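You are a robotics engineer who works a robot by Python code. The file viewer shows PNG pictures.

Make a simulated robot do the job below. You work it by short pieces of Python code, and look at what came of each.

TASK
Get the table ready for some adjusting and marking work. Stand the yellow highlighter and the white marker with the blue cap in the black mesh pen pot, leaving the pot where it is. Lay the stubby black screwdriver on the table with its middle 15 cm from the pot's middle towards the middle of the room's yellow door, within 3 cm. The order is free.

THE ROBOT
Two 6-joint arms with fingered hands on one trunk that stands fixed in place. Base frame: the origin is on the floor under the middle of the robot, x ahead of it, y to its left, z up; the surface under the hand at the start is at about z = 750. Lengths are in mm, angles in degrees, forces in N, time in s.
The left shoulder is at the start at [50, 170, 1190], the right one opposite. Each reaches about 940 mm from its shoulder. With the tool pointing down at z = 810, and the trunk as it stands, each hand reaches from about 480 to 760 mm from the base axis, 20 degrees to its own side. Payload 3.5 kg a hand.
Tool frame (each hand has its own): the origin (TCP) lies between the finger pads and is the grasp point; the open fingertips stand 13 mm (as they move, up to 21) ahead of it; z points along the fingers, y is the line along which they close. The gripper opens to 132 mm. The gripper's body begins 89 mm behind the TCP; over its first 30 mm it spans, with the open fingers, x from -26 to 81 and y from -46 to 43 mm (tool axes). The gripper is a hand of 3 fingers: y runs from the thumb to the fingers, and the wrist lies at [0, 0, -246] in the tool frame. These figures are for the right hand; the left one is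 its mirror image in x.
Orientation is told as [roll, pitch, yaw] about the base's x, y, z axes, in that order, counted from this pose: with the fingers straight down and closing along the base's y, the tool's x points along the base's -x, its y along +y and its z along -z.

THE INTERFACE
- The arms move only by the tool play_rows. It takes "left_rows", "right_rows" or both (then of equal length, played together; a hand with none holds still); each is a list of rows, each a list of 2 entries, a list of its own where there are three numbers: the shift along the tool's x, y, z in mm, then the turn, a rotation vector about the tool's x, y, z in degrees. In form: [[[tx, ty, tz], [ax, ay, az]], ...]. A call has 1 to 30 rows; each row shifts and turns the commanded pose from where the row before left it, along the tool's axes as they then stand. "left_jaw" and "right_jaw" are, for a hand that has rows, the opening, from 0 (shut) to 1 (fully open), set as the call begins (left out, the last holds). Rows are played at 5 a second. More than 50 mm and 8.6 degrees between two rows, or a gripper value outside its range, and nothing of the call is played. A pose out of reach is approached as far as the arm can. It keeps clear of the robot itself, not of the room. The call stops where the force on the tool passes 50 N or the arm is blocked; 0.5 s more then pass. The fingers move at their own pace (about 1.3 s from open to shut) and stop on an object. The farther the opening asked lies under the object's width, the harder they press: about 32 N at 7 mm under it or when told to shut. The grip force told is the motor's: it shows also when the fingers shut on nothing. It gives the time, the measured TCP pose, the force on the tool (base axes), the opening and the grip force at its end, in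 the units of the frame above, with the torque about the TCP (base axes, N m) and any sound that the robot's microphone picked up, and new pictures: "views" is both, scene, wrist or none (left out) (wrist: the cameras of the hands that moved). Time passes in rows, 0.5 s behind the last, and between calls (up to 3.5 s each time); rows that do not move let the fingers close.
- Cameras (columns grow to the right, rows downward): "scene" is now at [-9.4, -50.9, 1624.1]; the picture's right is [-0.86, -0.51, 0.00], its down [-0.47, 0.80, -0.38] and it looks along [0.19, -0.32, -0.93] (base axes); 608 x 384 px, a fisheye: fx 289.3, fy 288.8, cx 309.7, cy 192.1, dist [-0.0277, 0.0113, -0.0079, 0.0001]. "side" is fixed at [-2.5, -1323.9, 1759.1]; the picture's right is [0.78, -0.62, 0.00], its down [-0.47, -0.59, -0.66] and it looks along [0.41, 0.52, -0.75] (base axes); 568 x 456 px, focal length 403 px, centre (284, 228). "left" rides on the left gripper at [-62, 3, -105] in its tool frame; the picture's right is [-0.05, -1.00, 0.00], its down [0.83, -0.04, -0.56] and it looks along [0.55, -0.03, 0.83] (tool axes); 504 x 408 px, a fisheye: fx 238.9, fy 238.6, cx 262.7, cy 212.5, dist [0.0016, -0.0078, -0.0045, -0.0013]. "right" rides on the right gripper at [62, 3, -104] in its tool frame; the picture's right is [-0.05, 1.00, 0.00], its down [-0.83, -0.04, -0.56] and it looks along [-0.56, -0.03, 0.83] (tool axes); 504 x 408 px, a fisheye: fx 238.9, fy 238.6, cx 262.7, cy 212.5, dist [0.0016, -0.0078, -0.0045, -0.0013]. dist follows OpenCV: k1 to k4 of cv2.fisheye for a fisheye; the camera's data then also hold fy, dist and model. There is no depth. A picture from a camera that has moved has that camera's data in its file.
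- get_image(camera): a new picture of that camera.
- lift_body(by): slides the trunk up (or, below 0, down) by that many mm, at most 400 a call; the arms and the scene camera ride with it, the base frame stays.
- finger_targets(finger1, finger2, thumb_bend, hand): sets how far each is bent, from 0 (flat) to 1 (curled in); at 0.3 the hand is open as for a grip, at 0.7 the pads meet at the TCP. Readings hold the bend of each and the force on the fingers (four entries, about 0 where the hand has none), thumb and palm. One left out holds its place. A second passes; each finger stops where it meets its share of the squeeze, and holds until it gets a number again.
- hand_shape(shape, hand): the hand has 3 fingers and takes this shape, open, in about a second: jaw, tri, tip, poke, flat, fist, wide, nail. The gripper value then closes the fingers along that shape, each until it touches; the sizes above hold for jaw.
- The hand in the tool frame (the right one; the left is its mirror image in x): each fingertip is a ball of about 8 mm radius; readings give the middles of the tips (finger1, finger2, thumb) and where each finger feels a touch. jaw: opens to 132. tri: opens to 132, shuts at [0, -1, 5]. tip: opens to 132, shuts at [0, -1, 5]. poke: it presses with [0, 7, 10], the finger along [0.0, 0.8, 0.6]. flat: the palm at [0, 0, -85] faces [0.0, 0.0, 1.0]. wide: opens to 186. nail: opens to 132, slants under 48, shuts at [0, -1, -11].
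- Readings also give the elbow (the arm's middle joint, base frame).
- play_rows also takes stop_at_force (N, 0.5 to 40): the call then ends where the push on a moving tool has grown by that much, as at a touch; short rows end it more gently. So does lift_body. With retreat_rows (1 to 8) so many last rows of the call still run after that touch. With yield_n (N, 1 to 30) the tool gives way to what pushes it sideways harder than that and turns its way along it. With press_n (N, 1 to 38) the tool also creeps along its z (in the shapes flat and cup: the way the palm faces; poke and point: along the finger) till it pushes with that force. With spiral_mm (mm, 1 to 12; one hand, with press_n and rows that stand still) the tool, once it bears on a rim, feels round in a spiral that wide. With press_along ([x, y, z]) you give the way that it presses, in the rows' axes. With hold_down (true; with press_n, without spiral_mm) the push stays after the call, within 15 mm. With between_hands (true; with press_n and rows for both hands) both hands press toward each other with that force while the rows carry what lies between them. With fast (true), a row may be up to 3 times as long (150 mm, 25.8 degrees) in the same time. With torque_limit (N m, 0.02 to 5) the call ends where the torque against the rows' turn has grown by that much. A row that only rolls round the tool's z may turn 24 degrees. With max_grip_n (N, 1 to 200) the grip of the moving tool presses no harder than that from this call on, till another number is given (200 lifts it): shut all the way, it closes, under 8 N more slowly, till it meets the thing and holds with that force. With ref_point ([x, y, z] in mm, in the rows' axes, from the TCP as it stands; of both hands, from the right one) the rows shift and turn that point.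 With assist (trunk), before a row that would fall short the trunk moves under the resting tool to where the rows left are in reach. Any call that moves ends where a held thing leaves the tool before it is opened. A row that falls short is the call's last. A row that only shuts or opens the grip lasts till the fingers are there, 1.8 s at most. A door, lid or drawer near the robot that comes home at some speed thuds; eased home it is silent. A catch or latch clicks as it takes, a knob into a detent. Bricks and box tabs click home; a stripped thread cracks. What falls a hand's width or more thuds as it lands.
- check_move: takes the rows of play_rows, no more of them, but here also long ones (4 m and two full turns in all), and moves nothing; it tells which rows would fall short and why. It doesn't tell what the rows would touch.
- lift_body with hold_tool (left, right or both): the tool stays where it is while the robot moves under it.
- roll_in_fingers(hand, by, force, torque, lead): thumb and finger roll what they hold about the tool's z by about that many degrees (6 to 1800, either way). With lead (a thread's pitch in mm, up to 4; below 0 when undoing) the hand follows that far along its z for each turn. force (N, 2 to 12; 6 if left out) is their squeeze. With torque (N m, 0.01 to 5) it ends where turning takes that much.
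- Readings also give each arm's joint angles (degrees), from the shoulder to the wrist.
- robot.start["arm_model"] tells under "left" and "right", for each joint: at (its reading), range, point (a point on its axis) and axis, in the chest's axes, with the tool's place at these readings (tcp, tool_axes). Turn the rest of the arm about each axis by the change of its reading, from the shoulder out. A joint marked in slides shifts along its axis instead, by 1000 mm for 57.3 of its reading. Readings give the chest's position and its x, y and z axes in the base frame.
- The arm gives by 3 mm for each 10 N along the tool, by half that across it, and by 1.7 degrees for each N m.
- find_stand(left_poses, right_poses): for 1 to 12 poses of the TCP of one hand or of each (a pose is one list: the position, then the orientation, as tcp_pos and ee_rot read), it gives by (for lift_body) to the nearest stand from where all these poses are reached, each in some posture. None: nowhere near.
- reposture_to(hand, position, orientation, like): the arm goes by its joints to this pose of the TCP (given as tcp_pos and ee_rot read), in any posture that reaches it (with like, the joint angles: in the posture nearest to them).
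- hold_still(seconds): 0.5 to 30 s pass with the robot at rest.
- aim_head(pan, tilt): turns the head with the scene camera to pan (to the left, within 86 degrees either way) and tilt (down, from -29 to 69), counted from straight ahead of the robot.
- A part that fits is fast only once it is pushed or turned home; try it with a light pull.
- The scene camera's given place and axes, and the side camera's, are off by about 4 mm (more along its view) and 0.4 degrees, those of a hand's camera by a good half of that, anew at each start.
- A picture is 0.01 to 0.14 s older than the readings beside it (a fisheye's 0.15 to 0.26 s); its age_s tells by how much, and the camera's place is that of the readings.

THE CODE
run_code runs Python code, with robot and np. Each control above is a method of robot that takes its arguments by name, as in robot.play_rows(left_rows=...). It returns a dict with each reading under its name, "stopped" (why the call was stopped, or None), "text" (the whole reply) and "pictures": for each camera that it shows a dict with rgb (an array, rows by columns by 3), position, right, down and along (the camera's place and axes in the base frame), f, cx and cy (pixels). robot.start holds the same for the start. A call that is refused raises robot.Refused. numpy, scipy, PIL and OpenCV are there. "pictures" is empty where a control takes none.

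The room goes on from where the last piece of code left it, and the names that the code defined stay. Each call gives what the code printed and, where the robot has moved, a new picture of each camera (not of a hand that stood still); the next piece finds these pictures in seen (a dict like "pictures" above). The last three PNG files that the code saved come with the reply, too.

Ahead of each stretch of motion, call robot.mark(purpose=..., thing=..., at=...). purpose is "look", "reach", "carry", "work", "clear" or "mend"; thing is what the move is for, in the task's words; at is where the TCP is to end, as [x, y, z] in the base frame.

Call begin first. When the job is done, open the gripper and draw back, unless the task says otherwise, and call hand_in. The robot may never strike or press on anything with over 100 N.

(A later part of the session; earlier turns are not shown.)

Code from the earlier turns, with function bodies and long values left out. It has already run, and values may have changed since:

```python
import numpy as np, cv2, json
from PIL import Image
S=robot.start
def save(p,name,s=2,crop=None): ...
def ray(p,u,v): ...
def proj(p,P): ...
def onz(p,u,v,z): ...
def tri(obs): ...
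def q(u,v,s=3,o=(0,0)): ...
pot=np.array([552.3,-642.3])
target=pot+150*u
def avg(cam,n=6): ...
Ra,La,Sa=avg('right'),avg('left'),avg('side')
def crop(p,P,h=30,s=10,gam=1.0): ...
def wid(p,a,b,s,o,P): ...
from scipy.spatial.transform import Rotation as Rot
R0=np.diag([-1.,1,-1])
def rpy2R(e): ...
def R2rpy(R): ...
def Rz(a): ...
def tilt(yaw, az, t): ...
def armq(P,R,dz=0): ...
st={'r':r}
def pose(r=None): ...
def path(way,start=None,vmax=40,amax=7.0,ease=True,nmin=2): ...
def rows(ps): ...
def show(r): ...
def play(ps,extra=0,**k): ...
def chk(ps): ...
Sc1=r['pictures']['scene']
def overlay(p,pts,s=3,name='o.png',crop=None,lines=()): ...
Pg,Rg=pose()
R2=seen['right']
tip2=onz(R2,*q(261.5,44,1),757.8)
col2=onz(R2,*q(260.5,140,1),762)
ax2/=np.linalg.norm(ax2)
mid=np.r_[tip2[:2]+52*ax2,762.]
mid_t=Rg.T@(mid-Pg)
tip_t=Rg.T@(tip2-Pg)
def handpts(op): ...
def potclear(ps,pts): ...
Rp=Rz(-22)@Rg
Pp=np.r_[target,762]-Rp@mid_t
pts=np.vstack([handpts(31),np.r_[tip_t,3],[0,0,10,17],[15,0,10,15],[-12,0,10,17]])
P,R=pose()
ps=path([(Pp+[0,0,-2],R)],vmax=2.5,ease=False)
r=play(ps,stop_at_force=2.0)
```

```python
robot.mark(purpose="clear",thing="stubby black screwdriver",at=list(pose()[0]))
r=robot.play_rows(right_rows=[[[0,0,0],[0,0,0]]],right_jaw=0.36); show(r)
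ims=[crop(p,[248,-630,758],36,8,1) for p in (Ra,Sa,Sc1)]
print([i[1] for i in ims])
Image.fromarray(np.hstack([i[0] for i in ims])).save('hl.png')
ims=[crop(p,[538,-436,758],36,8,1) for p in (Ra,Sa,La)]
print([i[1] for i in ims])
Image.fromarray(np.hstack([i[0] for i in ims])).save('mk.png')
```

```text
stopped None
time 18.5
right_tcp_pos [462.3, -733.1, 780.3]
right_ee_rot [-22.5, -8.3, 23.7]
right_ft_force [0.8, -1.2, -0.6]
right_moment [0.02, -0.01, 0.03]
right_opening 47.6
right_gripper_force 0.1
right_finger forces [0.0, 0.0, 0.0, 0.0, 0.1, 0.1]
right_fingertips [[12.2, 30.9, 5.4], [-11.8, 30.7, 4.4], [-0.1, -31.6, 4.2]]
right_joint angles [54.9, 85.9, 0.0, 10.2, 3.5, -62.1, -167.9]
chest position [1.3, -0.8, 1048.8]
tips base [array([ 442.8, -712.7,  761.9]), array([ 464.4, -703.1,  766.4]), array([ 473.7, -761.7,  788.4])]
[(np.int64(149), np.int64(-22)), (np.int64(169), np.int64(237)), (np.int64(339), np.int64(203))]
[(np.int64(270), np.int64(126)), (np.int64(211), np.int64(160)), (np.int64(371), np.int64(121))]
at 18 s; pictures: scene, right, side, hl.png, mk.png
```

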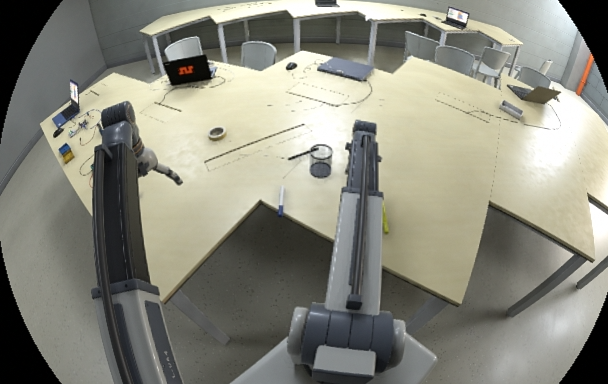

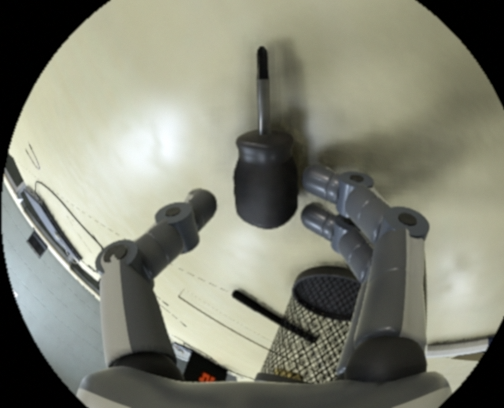

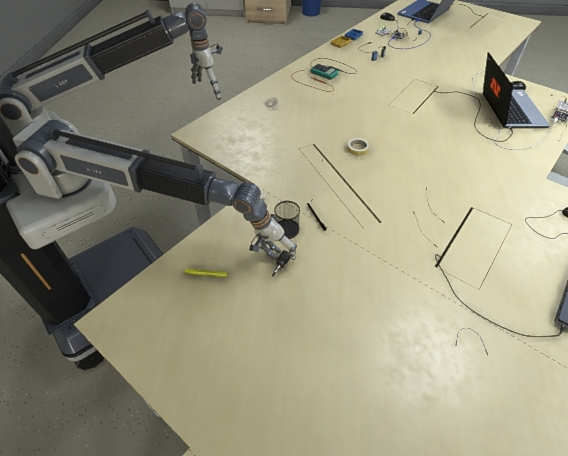

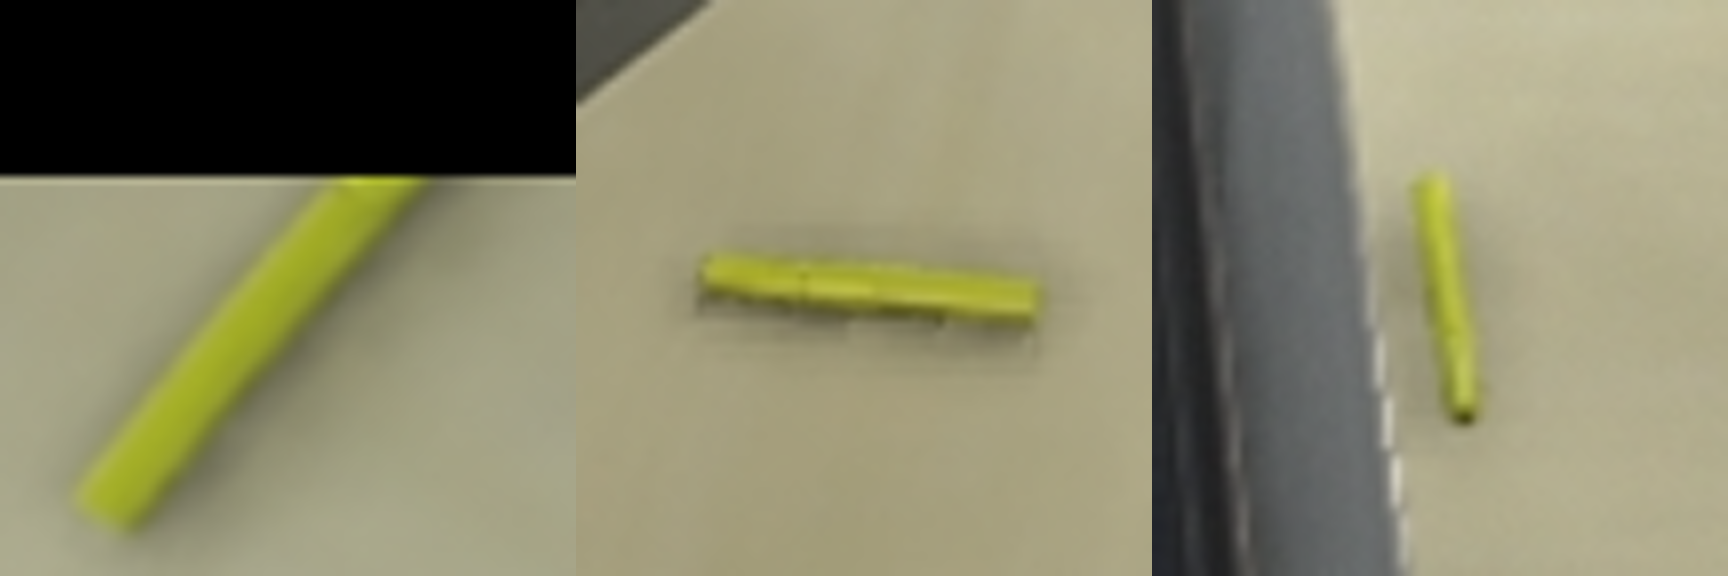

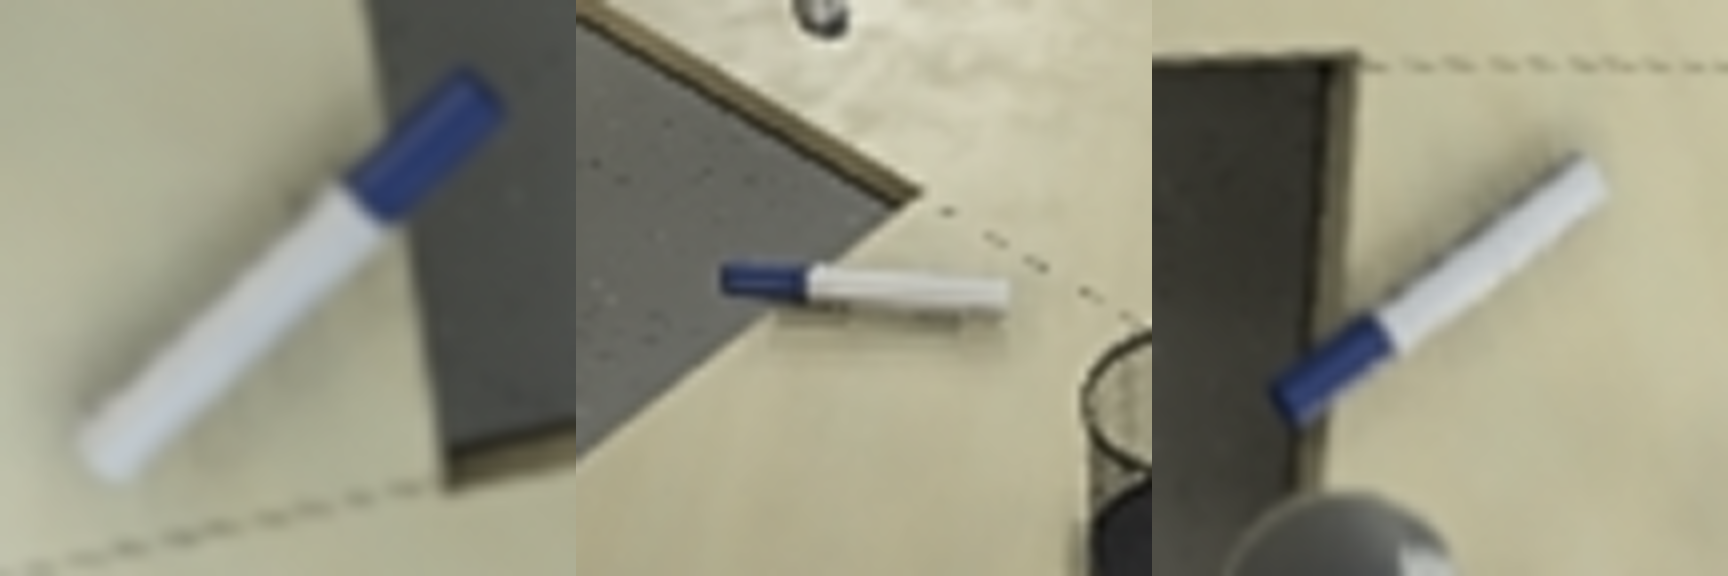

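```python
R3=seen['right']; R4=avg('right',2)
print('moved?',np.abs(R3['rgb'][40:230,230:300].astype(float)-R4['rgb'][40:230,230:300]).mean())
t3=onz(R4,262,46,758); c3=onz(R4,264.5,141,762); a3=(c3-t3)[:2]/np.linalg.norm((c3-t3)[:2])
print('screwdriver middle',t3[:2]+49*a3,'target',target)
h1,_=tri([(Ra,*q(104,515,8,(149,-22))),(Sa,*q(1038-576,303,8,(169,237))),(Sc1,*q(1431-1152,178,8,(339,203)))]);print(h1,_)
h0,_=tri([(Sa,*q(700-576,273,8,(169,237))),(Sc1,*q(1465-1152,413,8,(339,203)))]);print(h0,_)
print(onz(Sa,*q(700-576,273,8,(169,237)),758),onz(Sa,*q(1038-576,303,8,(169,237)),758))
print('hl width',wid(Ra,(165,368),(217,405),8,(149,-22),[275,-657,758]),'mk width',wid(Ra,(197,305),(243,358),8,(270,126),[550,-450,758]))
hl_ax=np.array([1,-1,0.])/2**.5
Rh=Rz(-45)@R0
Gh=np.array([292.5,-675.5,764])-21*hl_ax
P,R=pose()
ps=path([(P+[-6,8,40],R),([385,-700,850],Rot.from_rotvec(0.52*Rot.from_matrix(Rh@R.T).as_rotvec()).as_matrix()@R),(Gh+[0,0,58],Rh)],vmax=30,amax=7.5)
print(potclear(ps,handpts(48))); chk(ps)
```

```text
moved? 1.6672431077694236
screwdriver middle [ 442.3 -745.4] target [ 444.  -746.1]
[ 292.1 -675.6  759.8] [1.1, 2.8, 3.2]
[ 200.6 -583.9  759.3] [2.4, 2.4]
[ 203.3 -582.6  758. ] [ 295.6 -674.1  758. ]
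hl width 15.127723827757489 mk width 16.524939559879382
[55, 56, 60, 67, 73, 79, 87, 97, 111, 127, 145, 161, 171]
13 every row is in reach
right fingertips at the last pose, as now bent (base frame): [[291.0, -629.0, 817.0], [308.0, -646.0, 817.0], [255.0, -682.0, 818.0]]
at 18 s; pictures: scene, side
```

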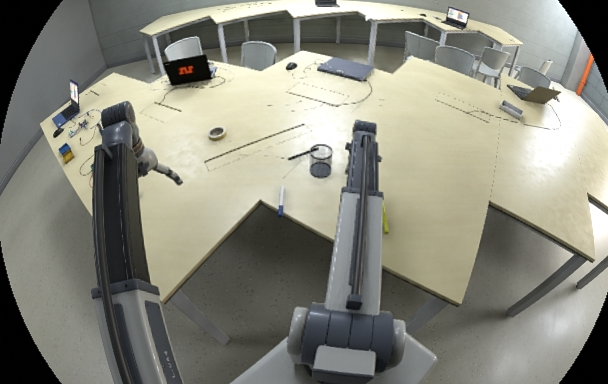

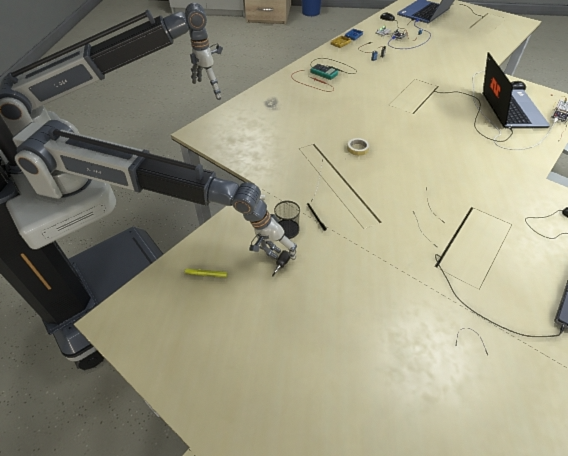

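```python
robot.mark(purpose="reach",thing="yellow highlighter",at=list(Gh))
r=play(ps)
R5=avg('right',3)
P,R=pose()
tips=[P+R@np.array(t) for t in st['r']['right_fingertips']]
overlay(R5,tips+[[292.5,-675.5,758],[202,-584,758]],4,'o.png',(130,0,400,270))
```

```text
stopped None
time 22.1
right_tcp_pos [277.1, -659.7, 822.9]
right_ee_rot [-0.1, -0.1, -45.0]
right_ft_force [0.2, 0.5, 0.0]
right_moment [0.0, 0.01, 0.01]
right_opening 47.9
right_gripper_force 0.0
right_finger forces [0.0, 0.0, 0.1, 0.1, 0.1, 0.1]
right_fingertips [[12.2, 30.9, 5.4], [-11.8, 30.7, 4.4], [-0.1, -31.6, 4.2]]
right_joint angles [65.1, 92.2, 0.0, 6.8, -0.1, -92.0, -110.0]
chest position [1.1, -0.8, 1048.8]
tips base [array([ 290.3, -629.2,  817.4]), array([ 307.2, -646.3,  818.5]), array([ 254.8, -682.1,  818.8])]
at 22 s; pictures: scene, right, side, o.png
```

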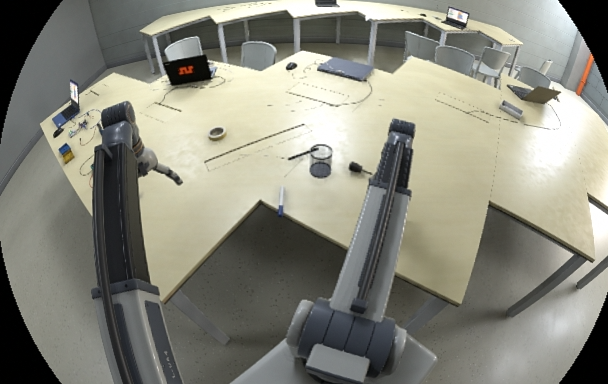

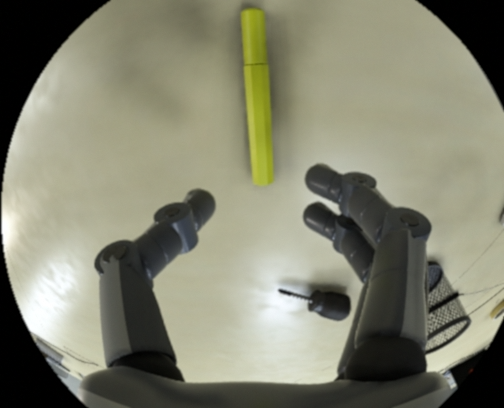

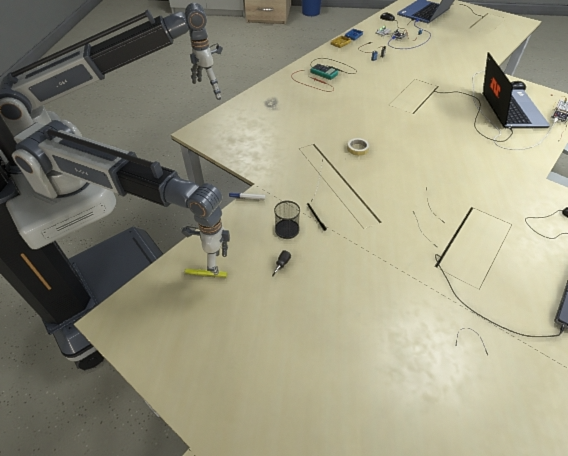

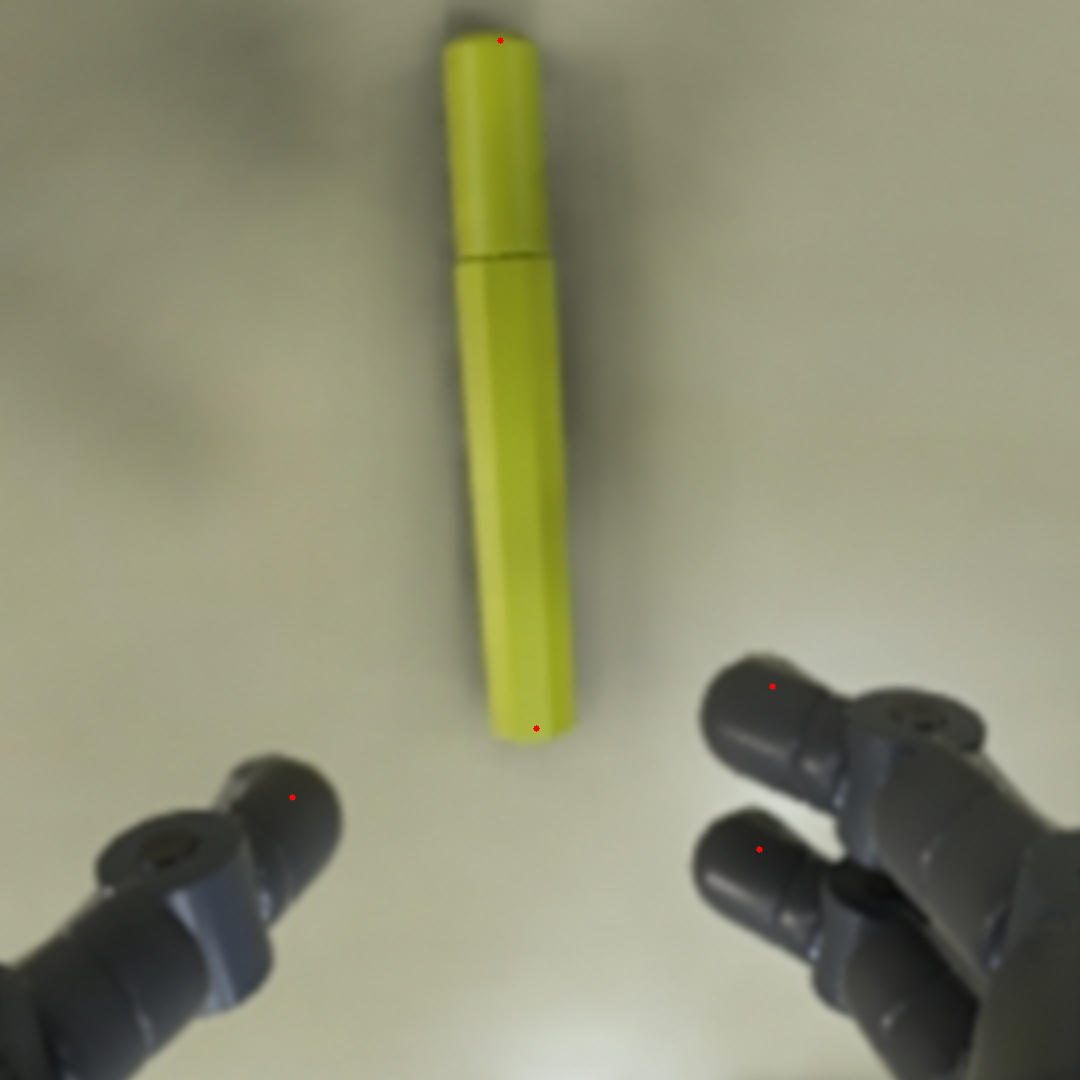

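```python
oc=(130,0)
hf=onz(R5,*q(533,720,4,oc),758); hn=onz(R5,*q(491,44,4,oc),758)
hax=(hf-hn)/np.linalg.norm(hf-hn); hyaw=np.degrees(np.arctan2(hax[1],hax[0]))
print(hf,hn,np.linalg.norm(hf-hn),hyaw)
Rh=Rz(hyaw)@R0
Gh=hf-21*hax; Gh[2]=763.3
robot.mark(purpose="reach",thing="yellow highlighter",at=list(Gh))
ps=path([(Gh,Rh)],vmax=13)
r=play(ps,extra=1,right_jaw=0.24)
if r['stopped'] is None and abs(r['right_ft_force'][2])<8:
    r=robot.play_rows(right_rows=[[[0,0,0],[0,0,0]]],right_jaw=0.0,max_grip_n=12); show(r); print(r.get('right_touch'))
```

```text
[ 290.9 -674.5  758. ] [ 201.4 -585.4  758. ] 126.2323028907944 -44.89540586301546
stopped None
time 23.8
right_tcp_pos [276.7, -658.8, 764.1]
right_ee_rot [0.0, -0.1, -45.0]
right_ft_force [0.6, 1.0, 5.1]
right_moment [0.12, -0.05, -0.01]
right_opening 32.2
right_gripper_force 0.0
right_finger forces [5.1, 0.0, 0.0, 0.0, 0.1, 0.1]
right_fingertips [[11.9, 23.7, 5.0], [-11.3, 24.1, 4.1], [-0.4, -24.4, 4.1]]
right_joint angles [65.2, 86.0, 0.0, 6.9, 0.0, -85.8, -110.1]
chest position [1.0, -0.4, 1048.9]
tips base [array([ 285.1, -633.6,  759.1]), array([ 301.7, -649.8,  760. ]), array([ 259.7, -676.3,  760. ])]
stopped None
time 24.6
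right_tcp_pos [277.4, -661.7, 764.4]
right_ee_rot [-0.2, -0.1, -45.1]
right_ft_force [-1.0, -0.5, 4.2]
right_moment [-0.05, 0.06, -0.01]
right_opening 21.3
right_gripper_force 0.0
right_finger forces [1.6, 0.0, 0.0, 0.0, 3.5, 0.0]
right_fingertips [[11.5, 17.5, 5.6], [-11.4, 18.1, 5.2], [0.4, -19.0, 4.5]]
right_joint angles [65.2, 86.0, 0.0, 6.9, -0.1, -85.7, -110.1]
chest position [1.0, -0.5, 1048.8]
tips base [array([ 281.7, -641.2,  758.7]), array([ 298.3, -657. ,  759.2]), array([ 263.7, -674.8,  760. ])]
[[11.7, 15.1, 13.9], None, [1.0, -21.3, 13.9]]
at 25 s; pictures: scene, right, side
```

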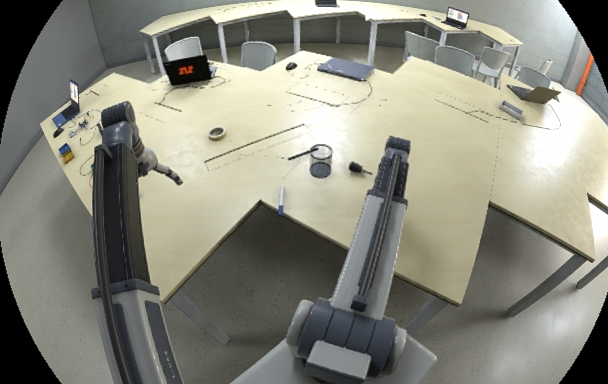

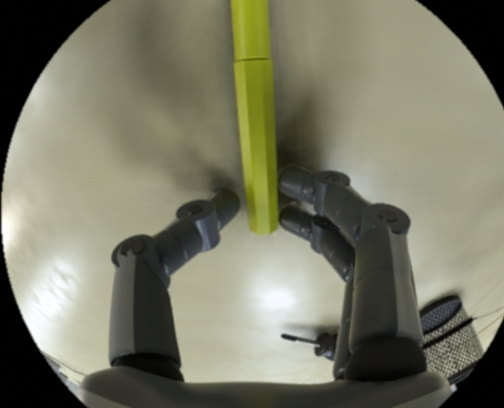

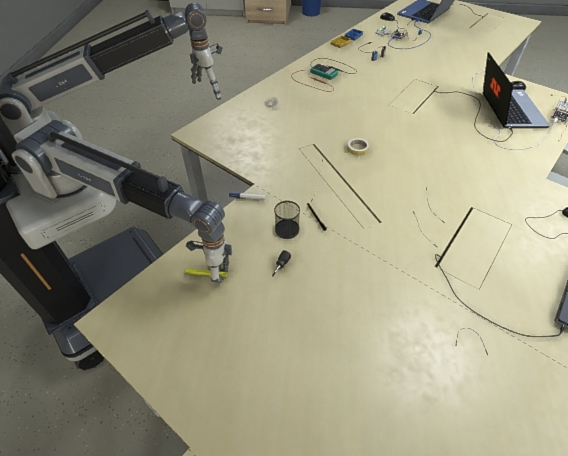

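```python
r=robot.play_rows(right_rows=[[[0,0,-1.0],[0,0,0]]]+[[[0,0,0],[0,0,0]]]*3,right_jaw=0.0,max_grip_n=12); show(r); print(r.get('right_touch'))
```

```text
stopped None
time 25.7
right_tcp_pos [277.6, -661.3, 764.1]
right_ee_rot [-0.1, -0.1, -45.0]
right_ft_force [0.0, -0.1, 1.4]
right_moment [-0.01, 0.0, 0.04]
right_opening 14.5
right_gripper_force 12.0
right_finger forces [5.3, 5.3, 0.0, 0.0, 9.8, 0.0]
right_fingertips [[11.4, 14.0, 5.4], [-11.8, 13.1, 4.8], [-0.2, -14.7, 2.8]]
right_joint angles [65.2, 86.0, 0.0, 6.9, -0.1, -85.8, -110.1]
chest position [1.1, -0.7, 1048.7]
tips base [array([ 279.4, -643.4,  758.7]), array([ 295.2, -660.4,  759.3]), array([ 267.3, -671.8,  761.3])]
[[11.6, 8.3, 4.8], [-10.2, 8.2, 4.9], [-0.6, -8.3, 4.2]]
at 26 s; pictures: scene, side
```

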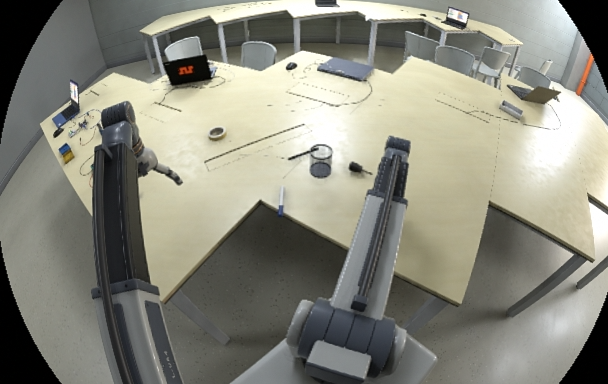

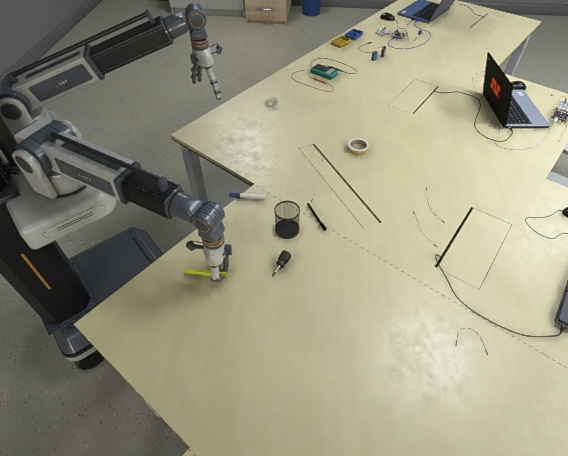

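```python
from scipy.optimize import least_squares
AM=S['arm_model']['right']
def fk(qv,chest):
    T=np.eye(4)
    for i in range(7):
        a=np.array(AM['axis'][i]);p=np.array(AM['point'][i]);d=qv[i]-AM['at'][i];M=np.eye(4)
        if np.linalg.norm(a)<.5: continue
        if AM['slides'][i]: M[:3,3]=a*d*1000/57.3
        else:
            Rm=Rot.from_rotvec(a/np.linalg.norm(a)*np.radians(d)).as_matrix();M[:3,:3]=Rm;M[:3,3]=p-Rm@p
        T=T@M
    return T[:3,:3]@np.array(AM['tcp'])+T[:3,3]+chest, T[:3,:3]@np.array(AM['tool_axes']).T
def iks(ps):
    qv=np.array(st['r']['right_joint angles'],float);ch=np.array(st['r']['chest position']);out=[]
    for P,R in ps:
        def f(x):
            p,r_=fk(np.insert(x,2,0),ch);return np.r_[p-P,200*Rot.from_matrix(r_@R.T).as_rotvec()]
        qv=np.insert(least_squares(f,np.delete(qv,2)).x,2,0);out.append(np.delete(qv,2))
    return np.array(out)
def Rpen(az,lean): return tilt(az,az,90-lean)
def uv(az): return np.array([np.cos(np.radians(az)),np.sin(np.radians(az)),0])
R6=avg('right',3)
Pg,Rg=pose()
bot_t=np.array([107,0,5.3]); top_t=np.array([-19,0,5.3])
overlay(R6,[Pg+Rg@(top_t*(1-t)+bot_t*t) for t in np.linspace(0,1,8)],3,'o.png')
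AZ=-58
Rin=Rpen(AZ,14)
Bh=np.r_[pot,868]+1*uv(AZ)
Ph=Bh-Rin@bot_t
print('hover',Ph)
def penpts(top,bot,rad=8): return np.array([np.r_[top*(1-t)+bot*t,rad] for t in np.linspace(0,1,10)])
pts=np.vstack([handpts(15),penpts(top_t,bot_t)])
ps=path([(Pg+[0,0,35],Rg),([335,-662,885],tilt(-49,-53,24)),([450,-665,968],tilt(-55,-58,56)),(Ph,Rin)],vmax=30,amax=6.5)
print(potclear(ps,pts)); print([int((p+R@bot_t)[2]) for p,R in ps]); chk(ps)
print(iks(ps+[(Ph-[0,0,z],Rin) for z in (35,70,105)]))
```

```text
hover [ 563.8 -660.7  973.1]
[180, 180, 175, 167, 159, 151, 142, 135, 132, 125, 116, 88, 55, 25, 14, 13, 13]
[758, 768, 789, 812, 822, 828, 833, 840, 850, 861, 870, 876, 875, 873, 871, 869, 868, 868]
17 every row is in reach
right fingertips at the last pose, as now bent (base frame): [[575.0, -653.0, 960.0], [577.0, -658.0, 983.0], [551.0, -669.0, 972.0]]
[[  65.1   85.8    7.    -0.1  -85.7 -110.1]
 [  65.1   86.8    7.    -0.1  -86.8 -110.1]
 [  65.1   89.1    6.9   -0.1  -89.  -110.1]
 [  64.9   92.     6.5    0.5  -89.5 -109.5]
 [  64.2   94.2    5.5    1.9  -85.8 -107.8]
 [  63.3   95.6    4.5    2.9  -81.3 -106. ]
 [  62.2   96.7    3.5    3.5  -76.4 -104. ]
 [  60.6   97.8    2.7    3.4  -71.4 -101.5]
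 [  58.6   98.8    2.     2.3  -66.3  -98.3]
 [  56.2   99.5    1.5    0.2  -60.9  -94.5]
 [  53.5   99.7    1.2   -2.9  -55.1  -89.8]
 [  50.5   98.9    1.    -7.4  -48.7  -84.1]
 [  47.4   96.9    1.1  -13.5  -41.4  -76.8]
 [  44.3   94.4    1.4  -21.9  -34.6  -67.4]
 [  41.4   92.     1.9  -32.8  -29.4  -55.5]
 [  38.8   89.8    2.7  -46.1  -25.9  -41.5]
 [  37.2   88.4    3.3  -55.5  -24.6  -31.6]
 [  36.7   87.9    3.6  -59.2  -24.2  -27.8]
 [  36.7   83.8    3.7  -67.8  -22.4  -18.4]
 [  36.7   79.7    4.   -77.6  -21.2   -7.9]
 [  36.7   75.8    4.5  -87.9  -20.7    3.1]]
at 26 s; pictures: scene, side, o.png
```

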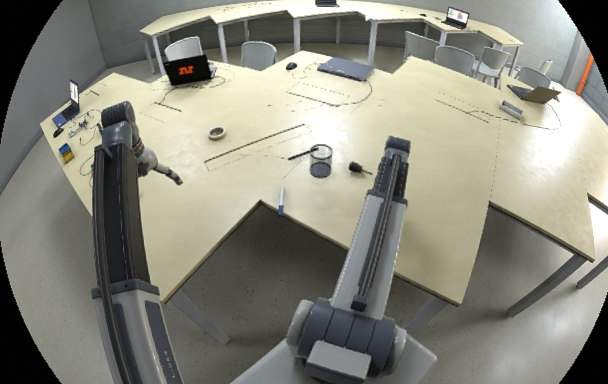

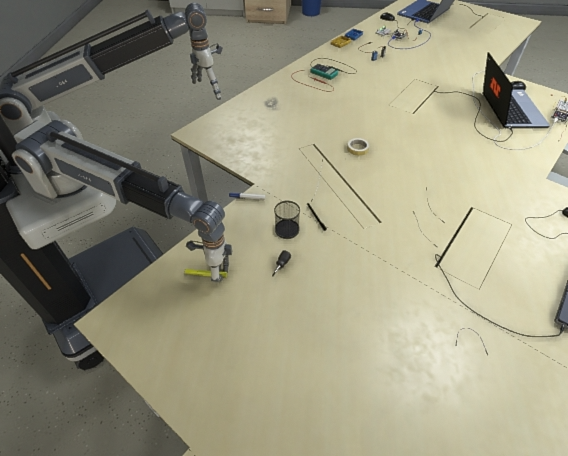

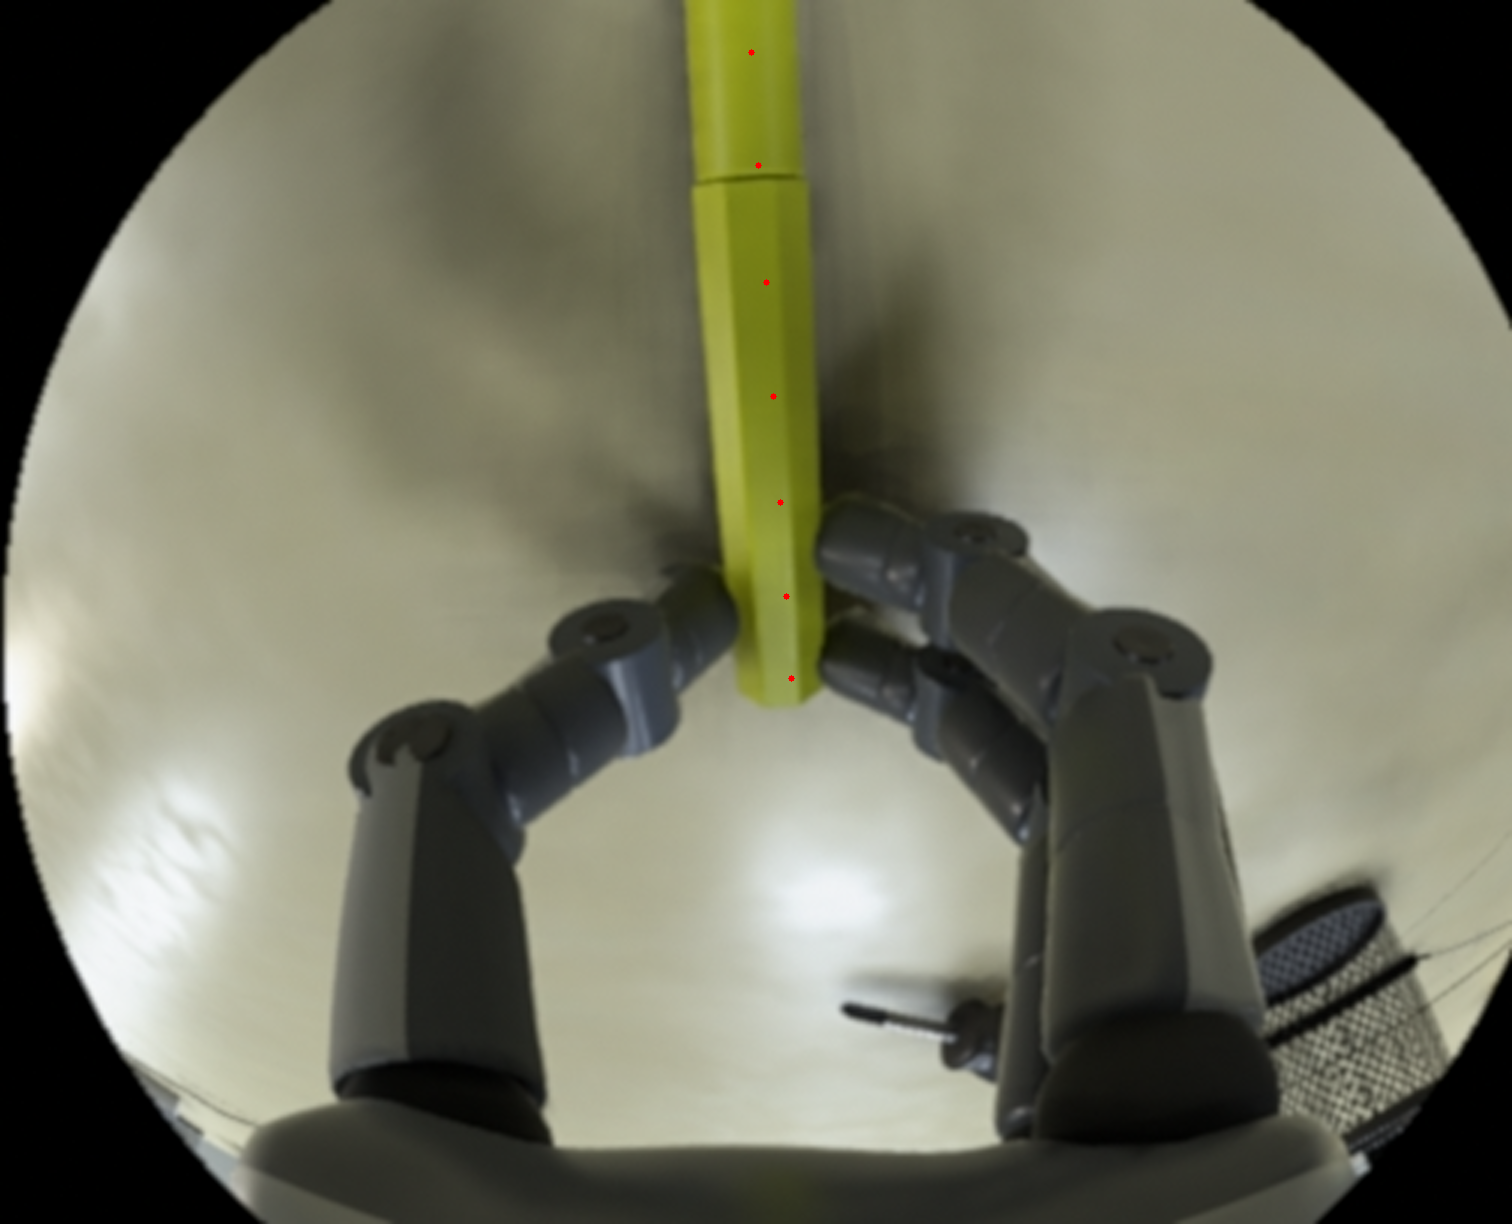

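```python
bot_t=np.array([107,-1,5.3]); top_t=np.array([-19,-1,5.3])
Bh=np.r_[pot,874]+1*uv(AZ); Ph=Bh-Rin@bot_t
robot.mark(purpose="carry",thing="yellow highlighter",at=list(Ph-[0,0,110]))
ps=path([(Pg+[0,0,35],Rg),([335,-662,888],tilt(-49,-53,24)),([450,-665,974],tilt(-55,-58,56)),(Ph,Rin)],vmax=27,amax=5.5)
r=play(ps)
def circ(c,rad,z): return [np.r_[c+rad*np.array([np.cos(a),np.sin(a)]),z] for a in np.linspace(0,2*np.pi,40)]
def potview(cams=('side','scene'),extra=(),name='o.png',h=50,s=7):
    P,R=pose(); out=[]
    for cam in cams:
        p=avg(cam,3); c=np.round(proj(p,np.r_[pot,860])).astype(int)
        out.append(overlay(p,list(extra),s,None,(c[0]-h,c[1]-h,c[0]+h,c[1]+h),[circ(pot,39,845)]))
    Image.fromarray(np.hstack(out)).save(name)
P,R=pose()
potview(extra=[P+R@bot_t,P+R@top_t])
```

```text
stopped None
time 30.7
right_tcp_pos [561.0, -658.5, 979.0]
right_ee_rot [0.7, -76.1, -58.7]
right_ft_force [0.0, -0.7, -0.2]
right_moment [-0.02, 0.0, -0.04]
right_opening 14.2
right_gripper_force 12.0
right_finger forces [4.7, 4.8, 0.0, 0.1, 9.6, 0.1]
right_fingertips [[11.8, 12.7, 4.7], [-11.8, 13.1, 4.8], [-0.2, -14.7, 2.8]]
right_joint angles [36.6, 88.8, 0.0, 3.3, -57.9, -24.6, -29.0]
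chest position [1.3, -0.6, 1048.8]
tips base [array([ 572.7, -653.2,  966.5]), array([ 576.1, -657.9,  989.3]), array([ 550. , -668.6,  978.5])]
at 31 s; pictures: scene, right, side, o.png
```

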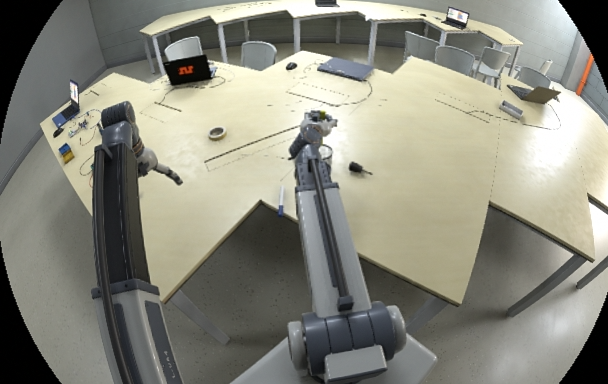

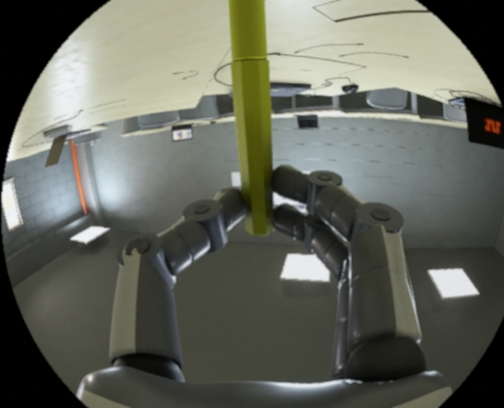

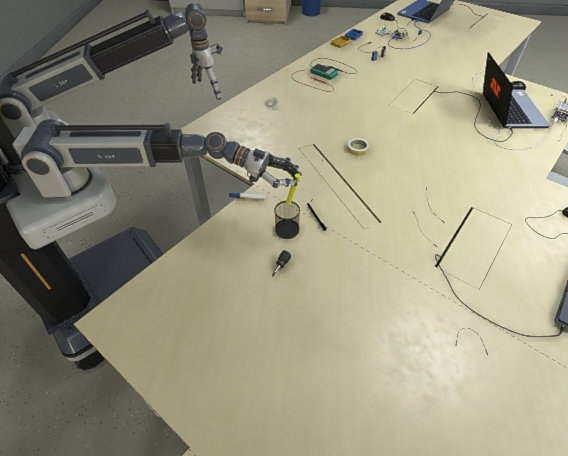

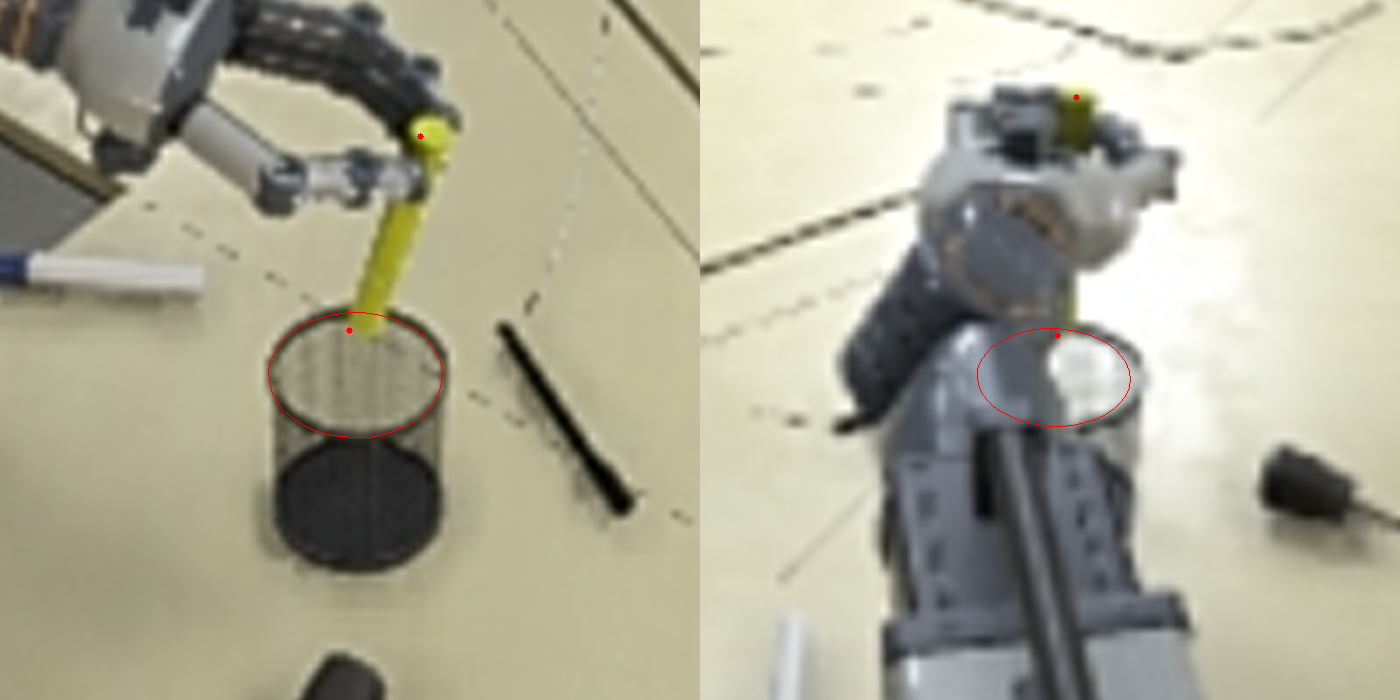

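```python
out=[]
for p,h,s in ((R4,70,4),(R5,70,4),(Ra,40,7)):
    c=np.round(proj(p,np.r_[pot,800])).astype(int)
    c=np.clip(c,h,[504-h,408-h])
    out.append(overlay(p,[],s,None,(c[0]-h,c[1]-h,c[0]+h,c[1]+h),[circ(pot,40,846),circ(pot,39.5,750)]))
Image.fromarray(np.hstack(out)).save('o.png')
out=[]
for p,h,s in ((Sc1,40,7),(La,40,7),(Sa,40,7)):
    c=np.round(proj(p,np.r_[pot,800])).astype(int)
    c=np.clip(c,h,[p['rgb'].shape[1]-h,p['rgb'].shape[0]-h])
    out.append(overlay(p,[],s,None,(c[0]-h,c[1]-h,c[0]+h,c[1]+h),[circ(pot,40,846),circ(pot,39.5,750)]))
Image.fromarray(np.hstack(out)).save('o2.png')
```

```text
at 31 s; pictures: o.png, o2.png
```

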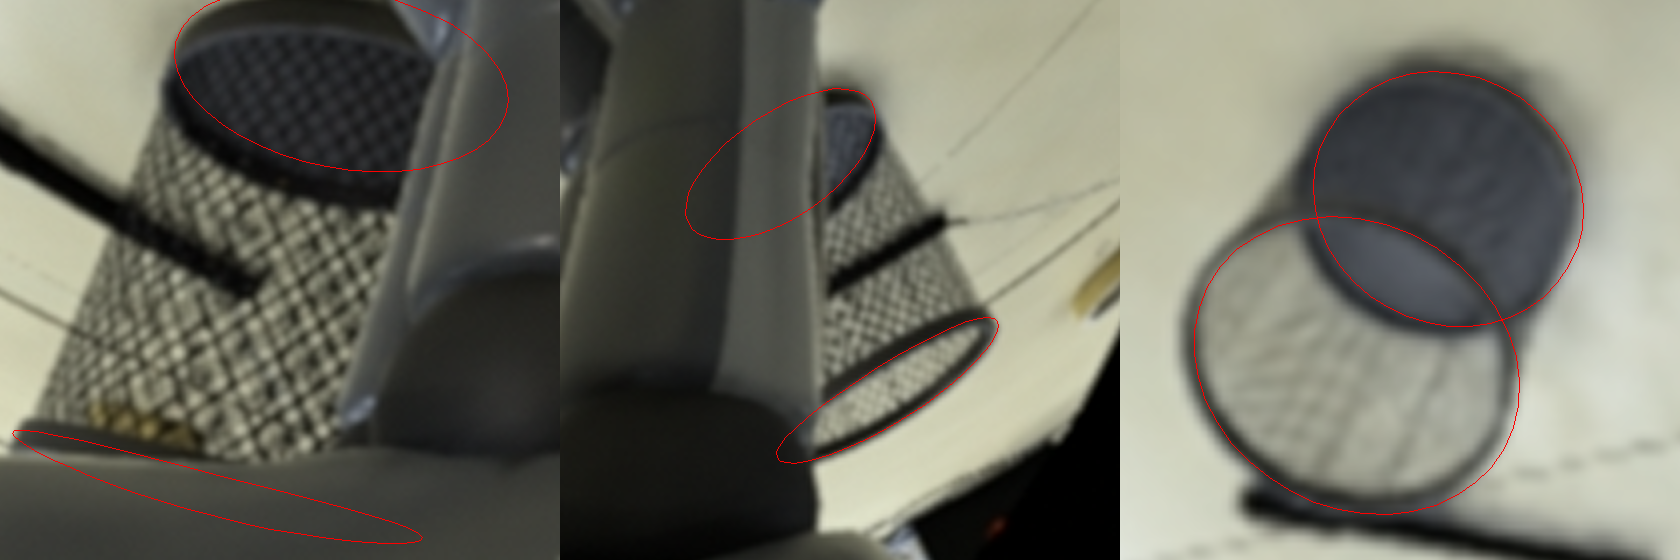

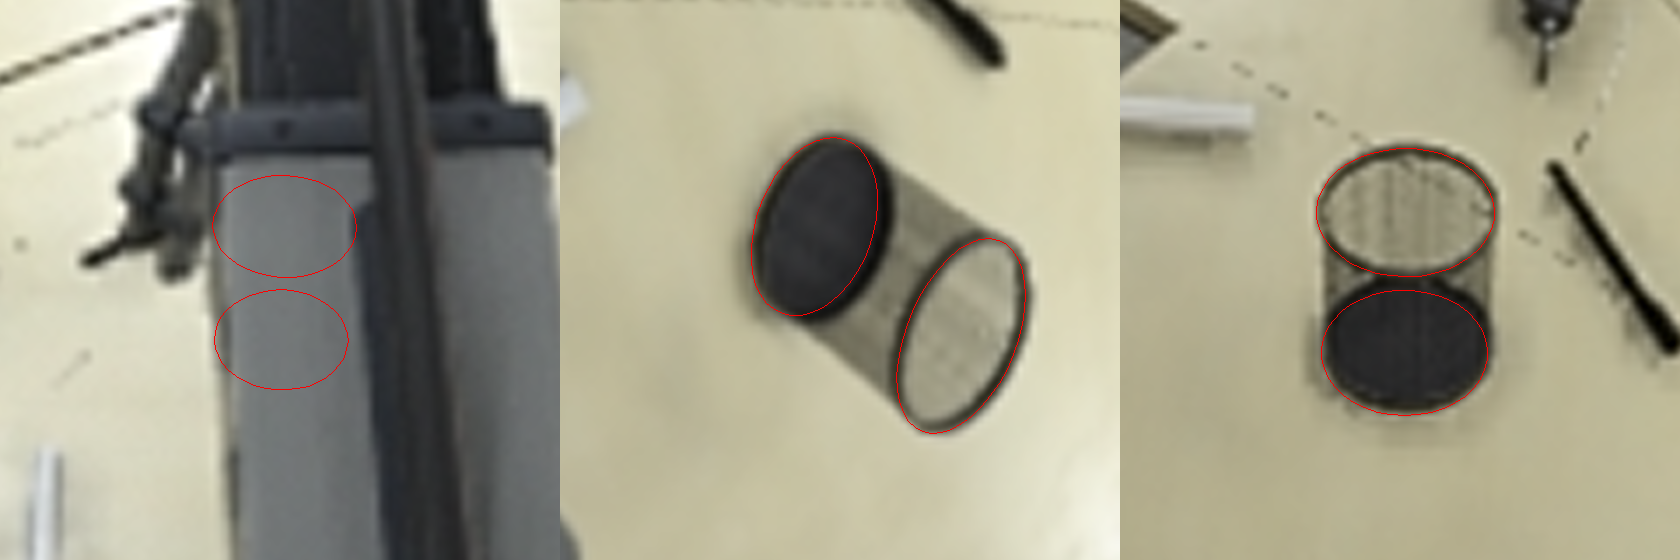

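```python
pot=np.array([551.5,-643.0])
P,R=pose()
Pin=P+[-0.5,-1.5,-107]
ps=path([(Pin,R)],vmax=13)
r=play(ps)
P,R=pose()
potview(extra=[P+R@bot_t,P+R@top_t])
save(avg('right',3),'r.png',3)
```

```text
stopped None
time 33.3
right_tcp_pos [562.0, -660.7, 873.5]
right_ee_rot [0.9, -76.0, -58.9]
right_ft_force [-0.9, -0.7, -0.6]
right_moment [0.01, -0.03, 0.05]
right_opening 14.3
right_gripper_force 11.8
right_finger forces [5.1, 5.1, 0.0, 0.1, 10.2, 0.0]
right_fingertips [[11.8, 12.7, 4.7], [-11.8, 13.1, 4.8], [-0.2, -14.7, 2.8]]
right_joint angles [36.8, 76.4, 0.0, 4.2, -86.7, -20.5, 2.0]
chest position [1.3, -0.6, 1048.8]
tips base [array([ 573.7, -655.4,  861. ]), array([ 577.1, -660.2,  883.8]), array([ 551. , -670.8,  873. ])]
at 33 s; pictures: scene, right, side, o.png, r.png
```

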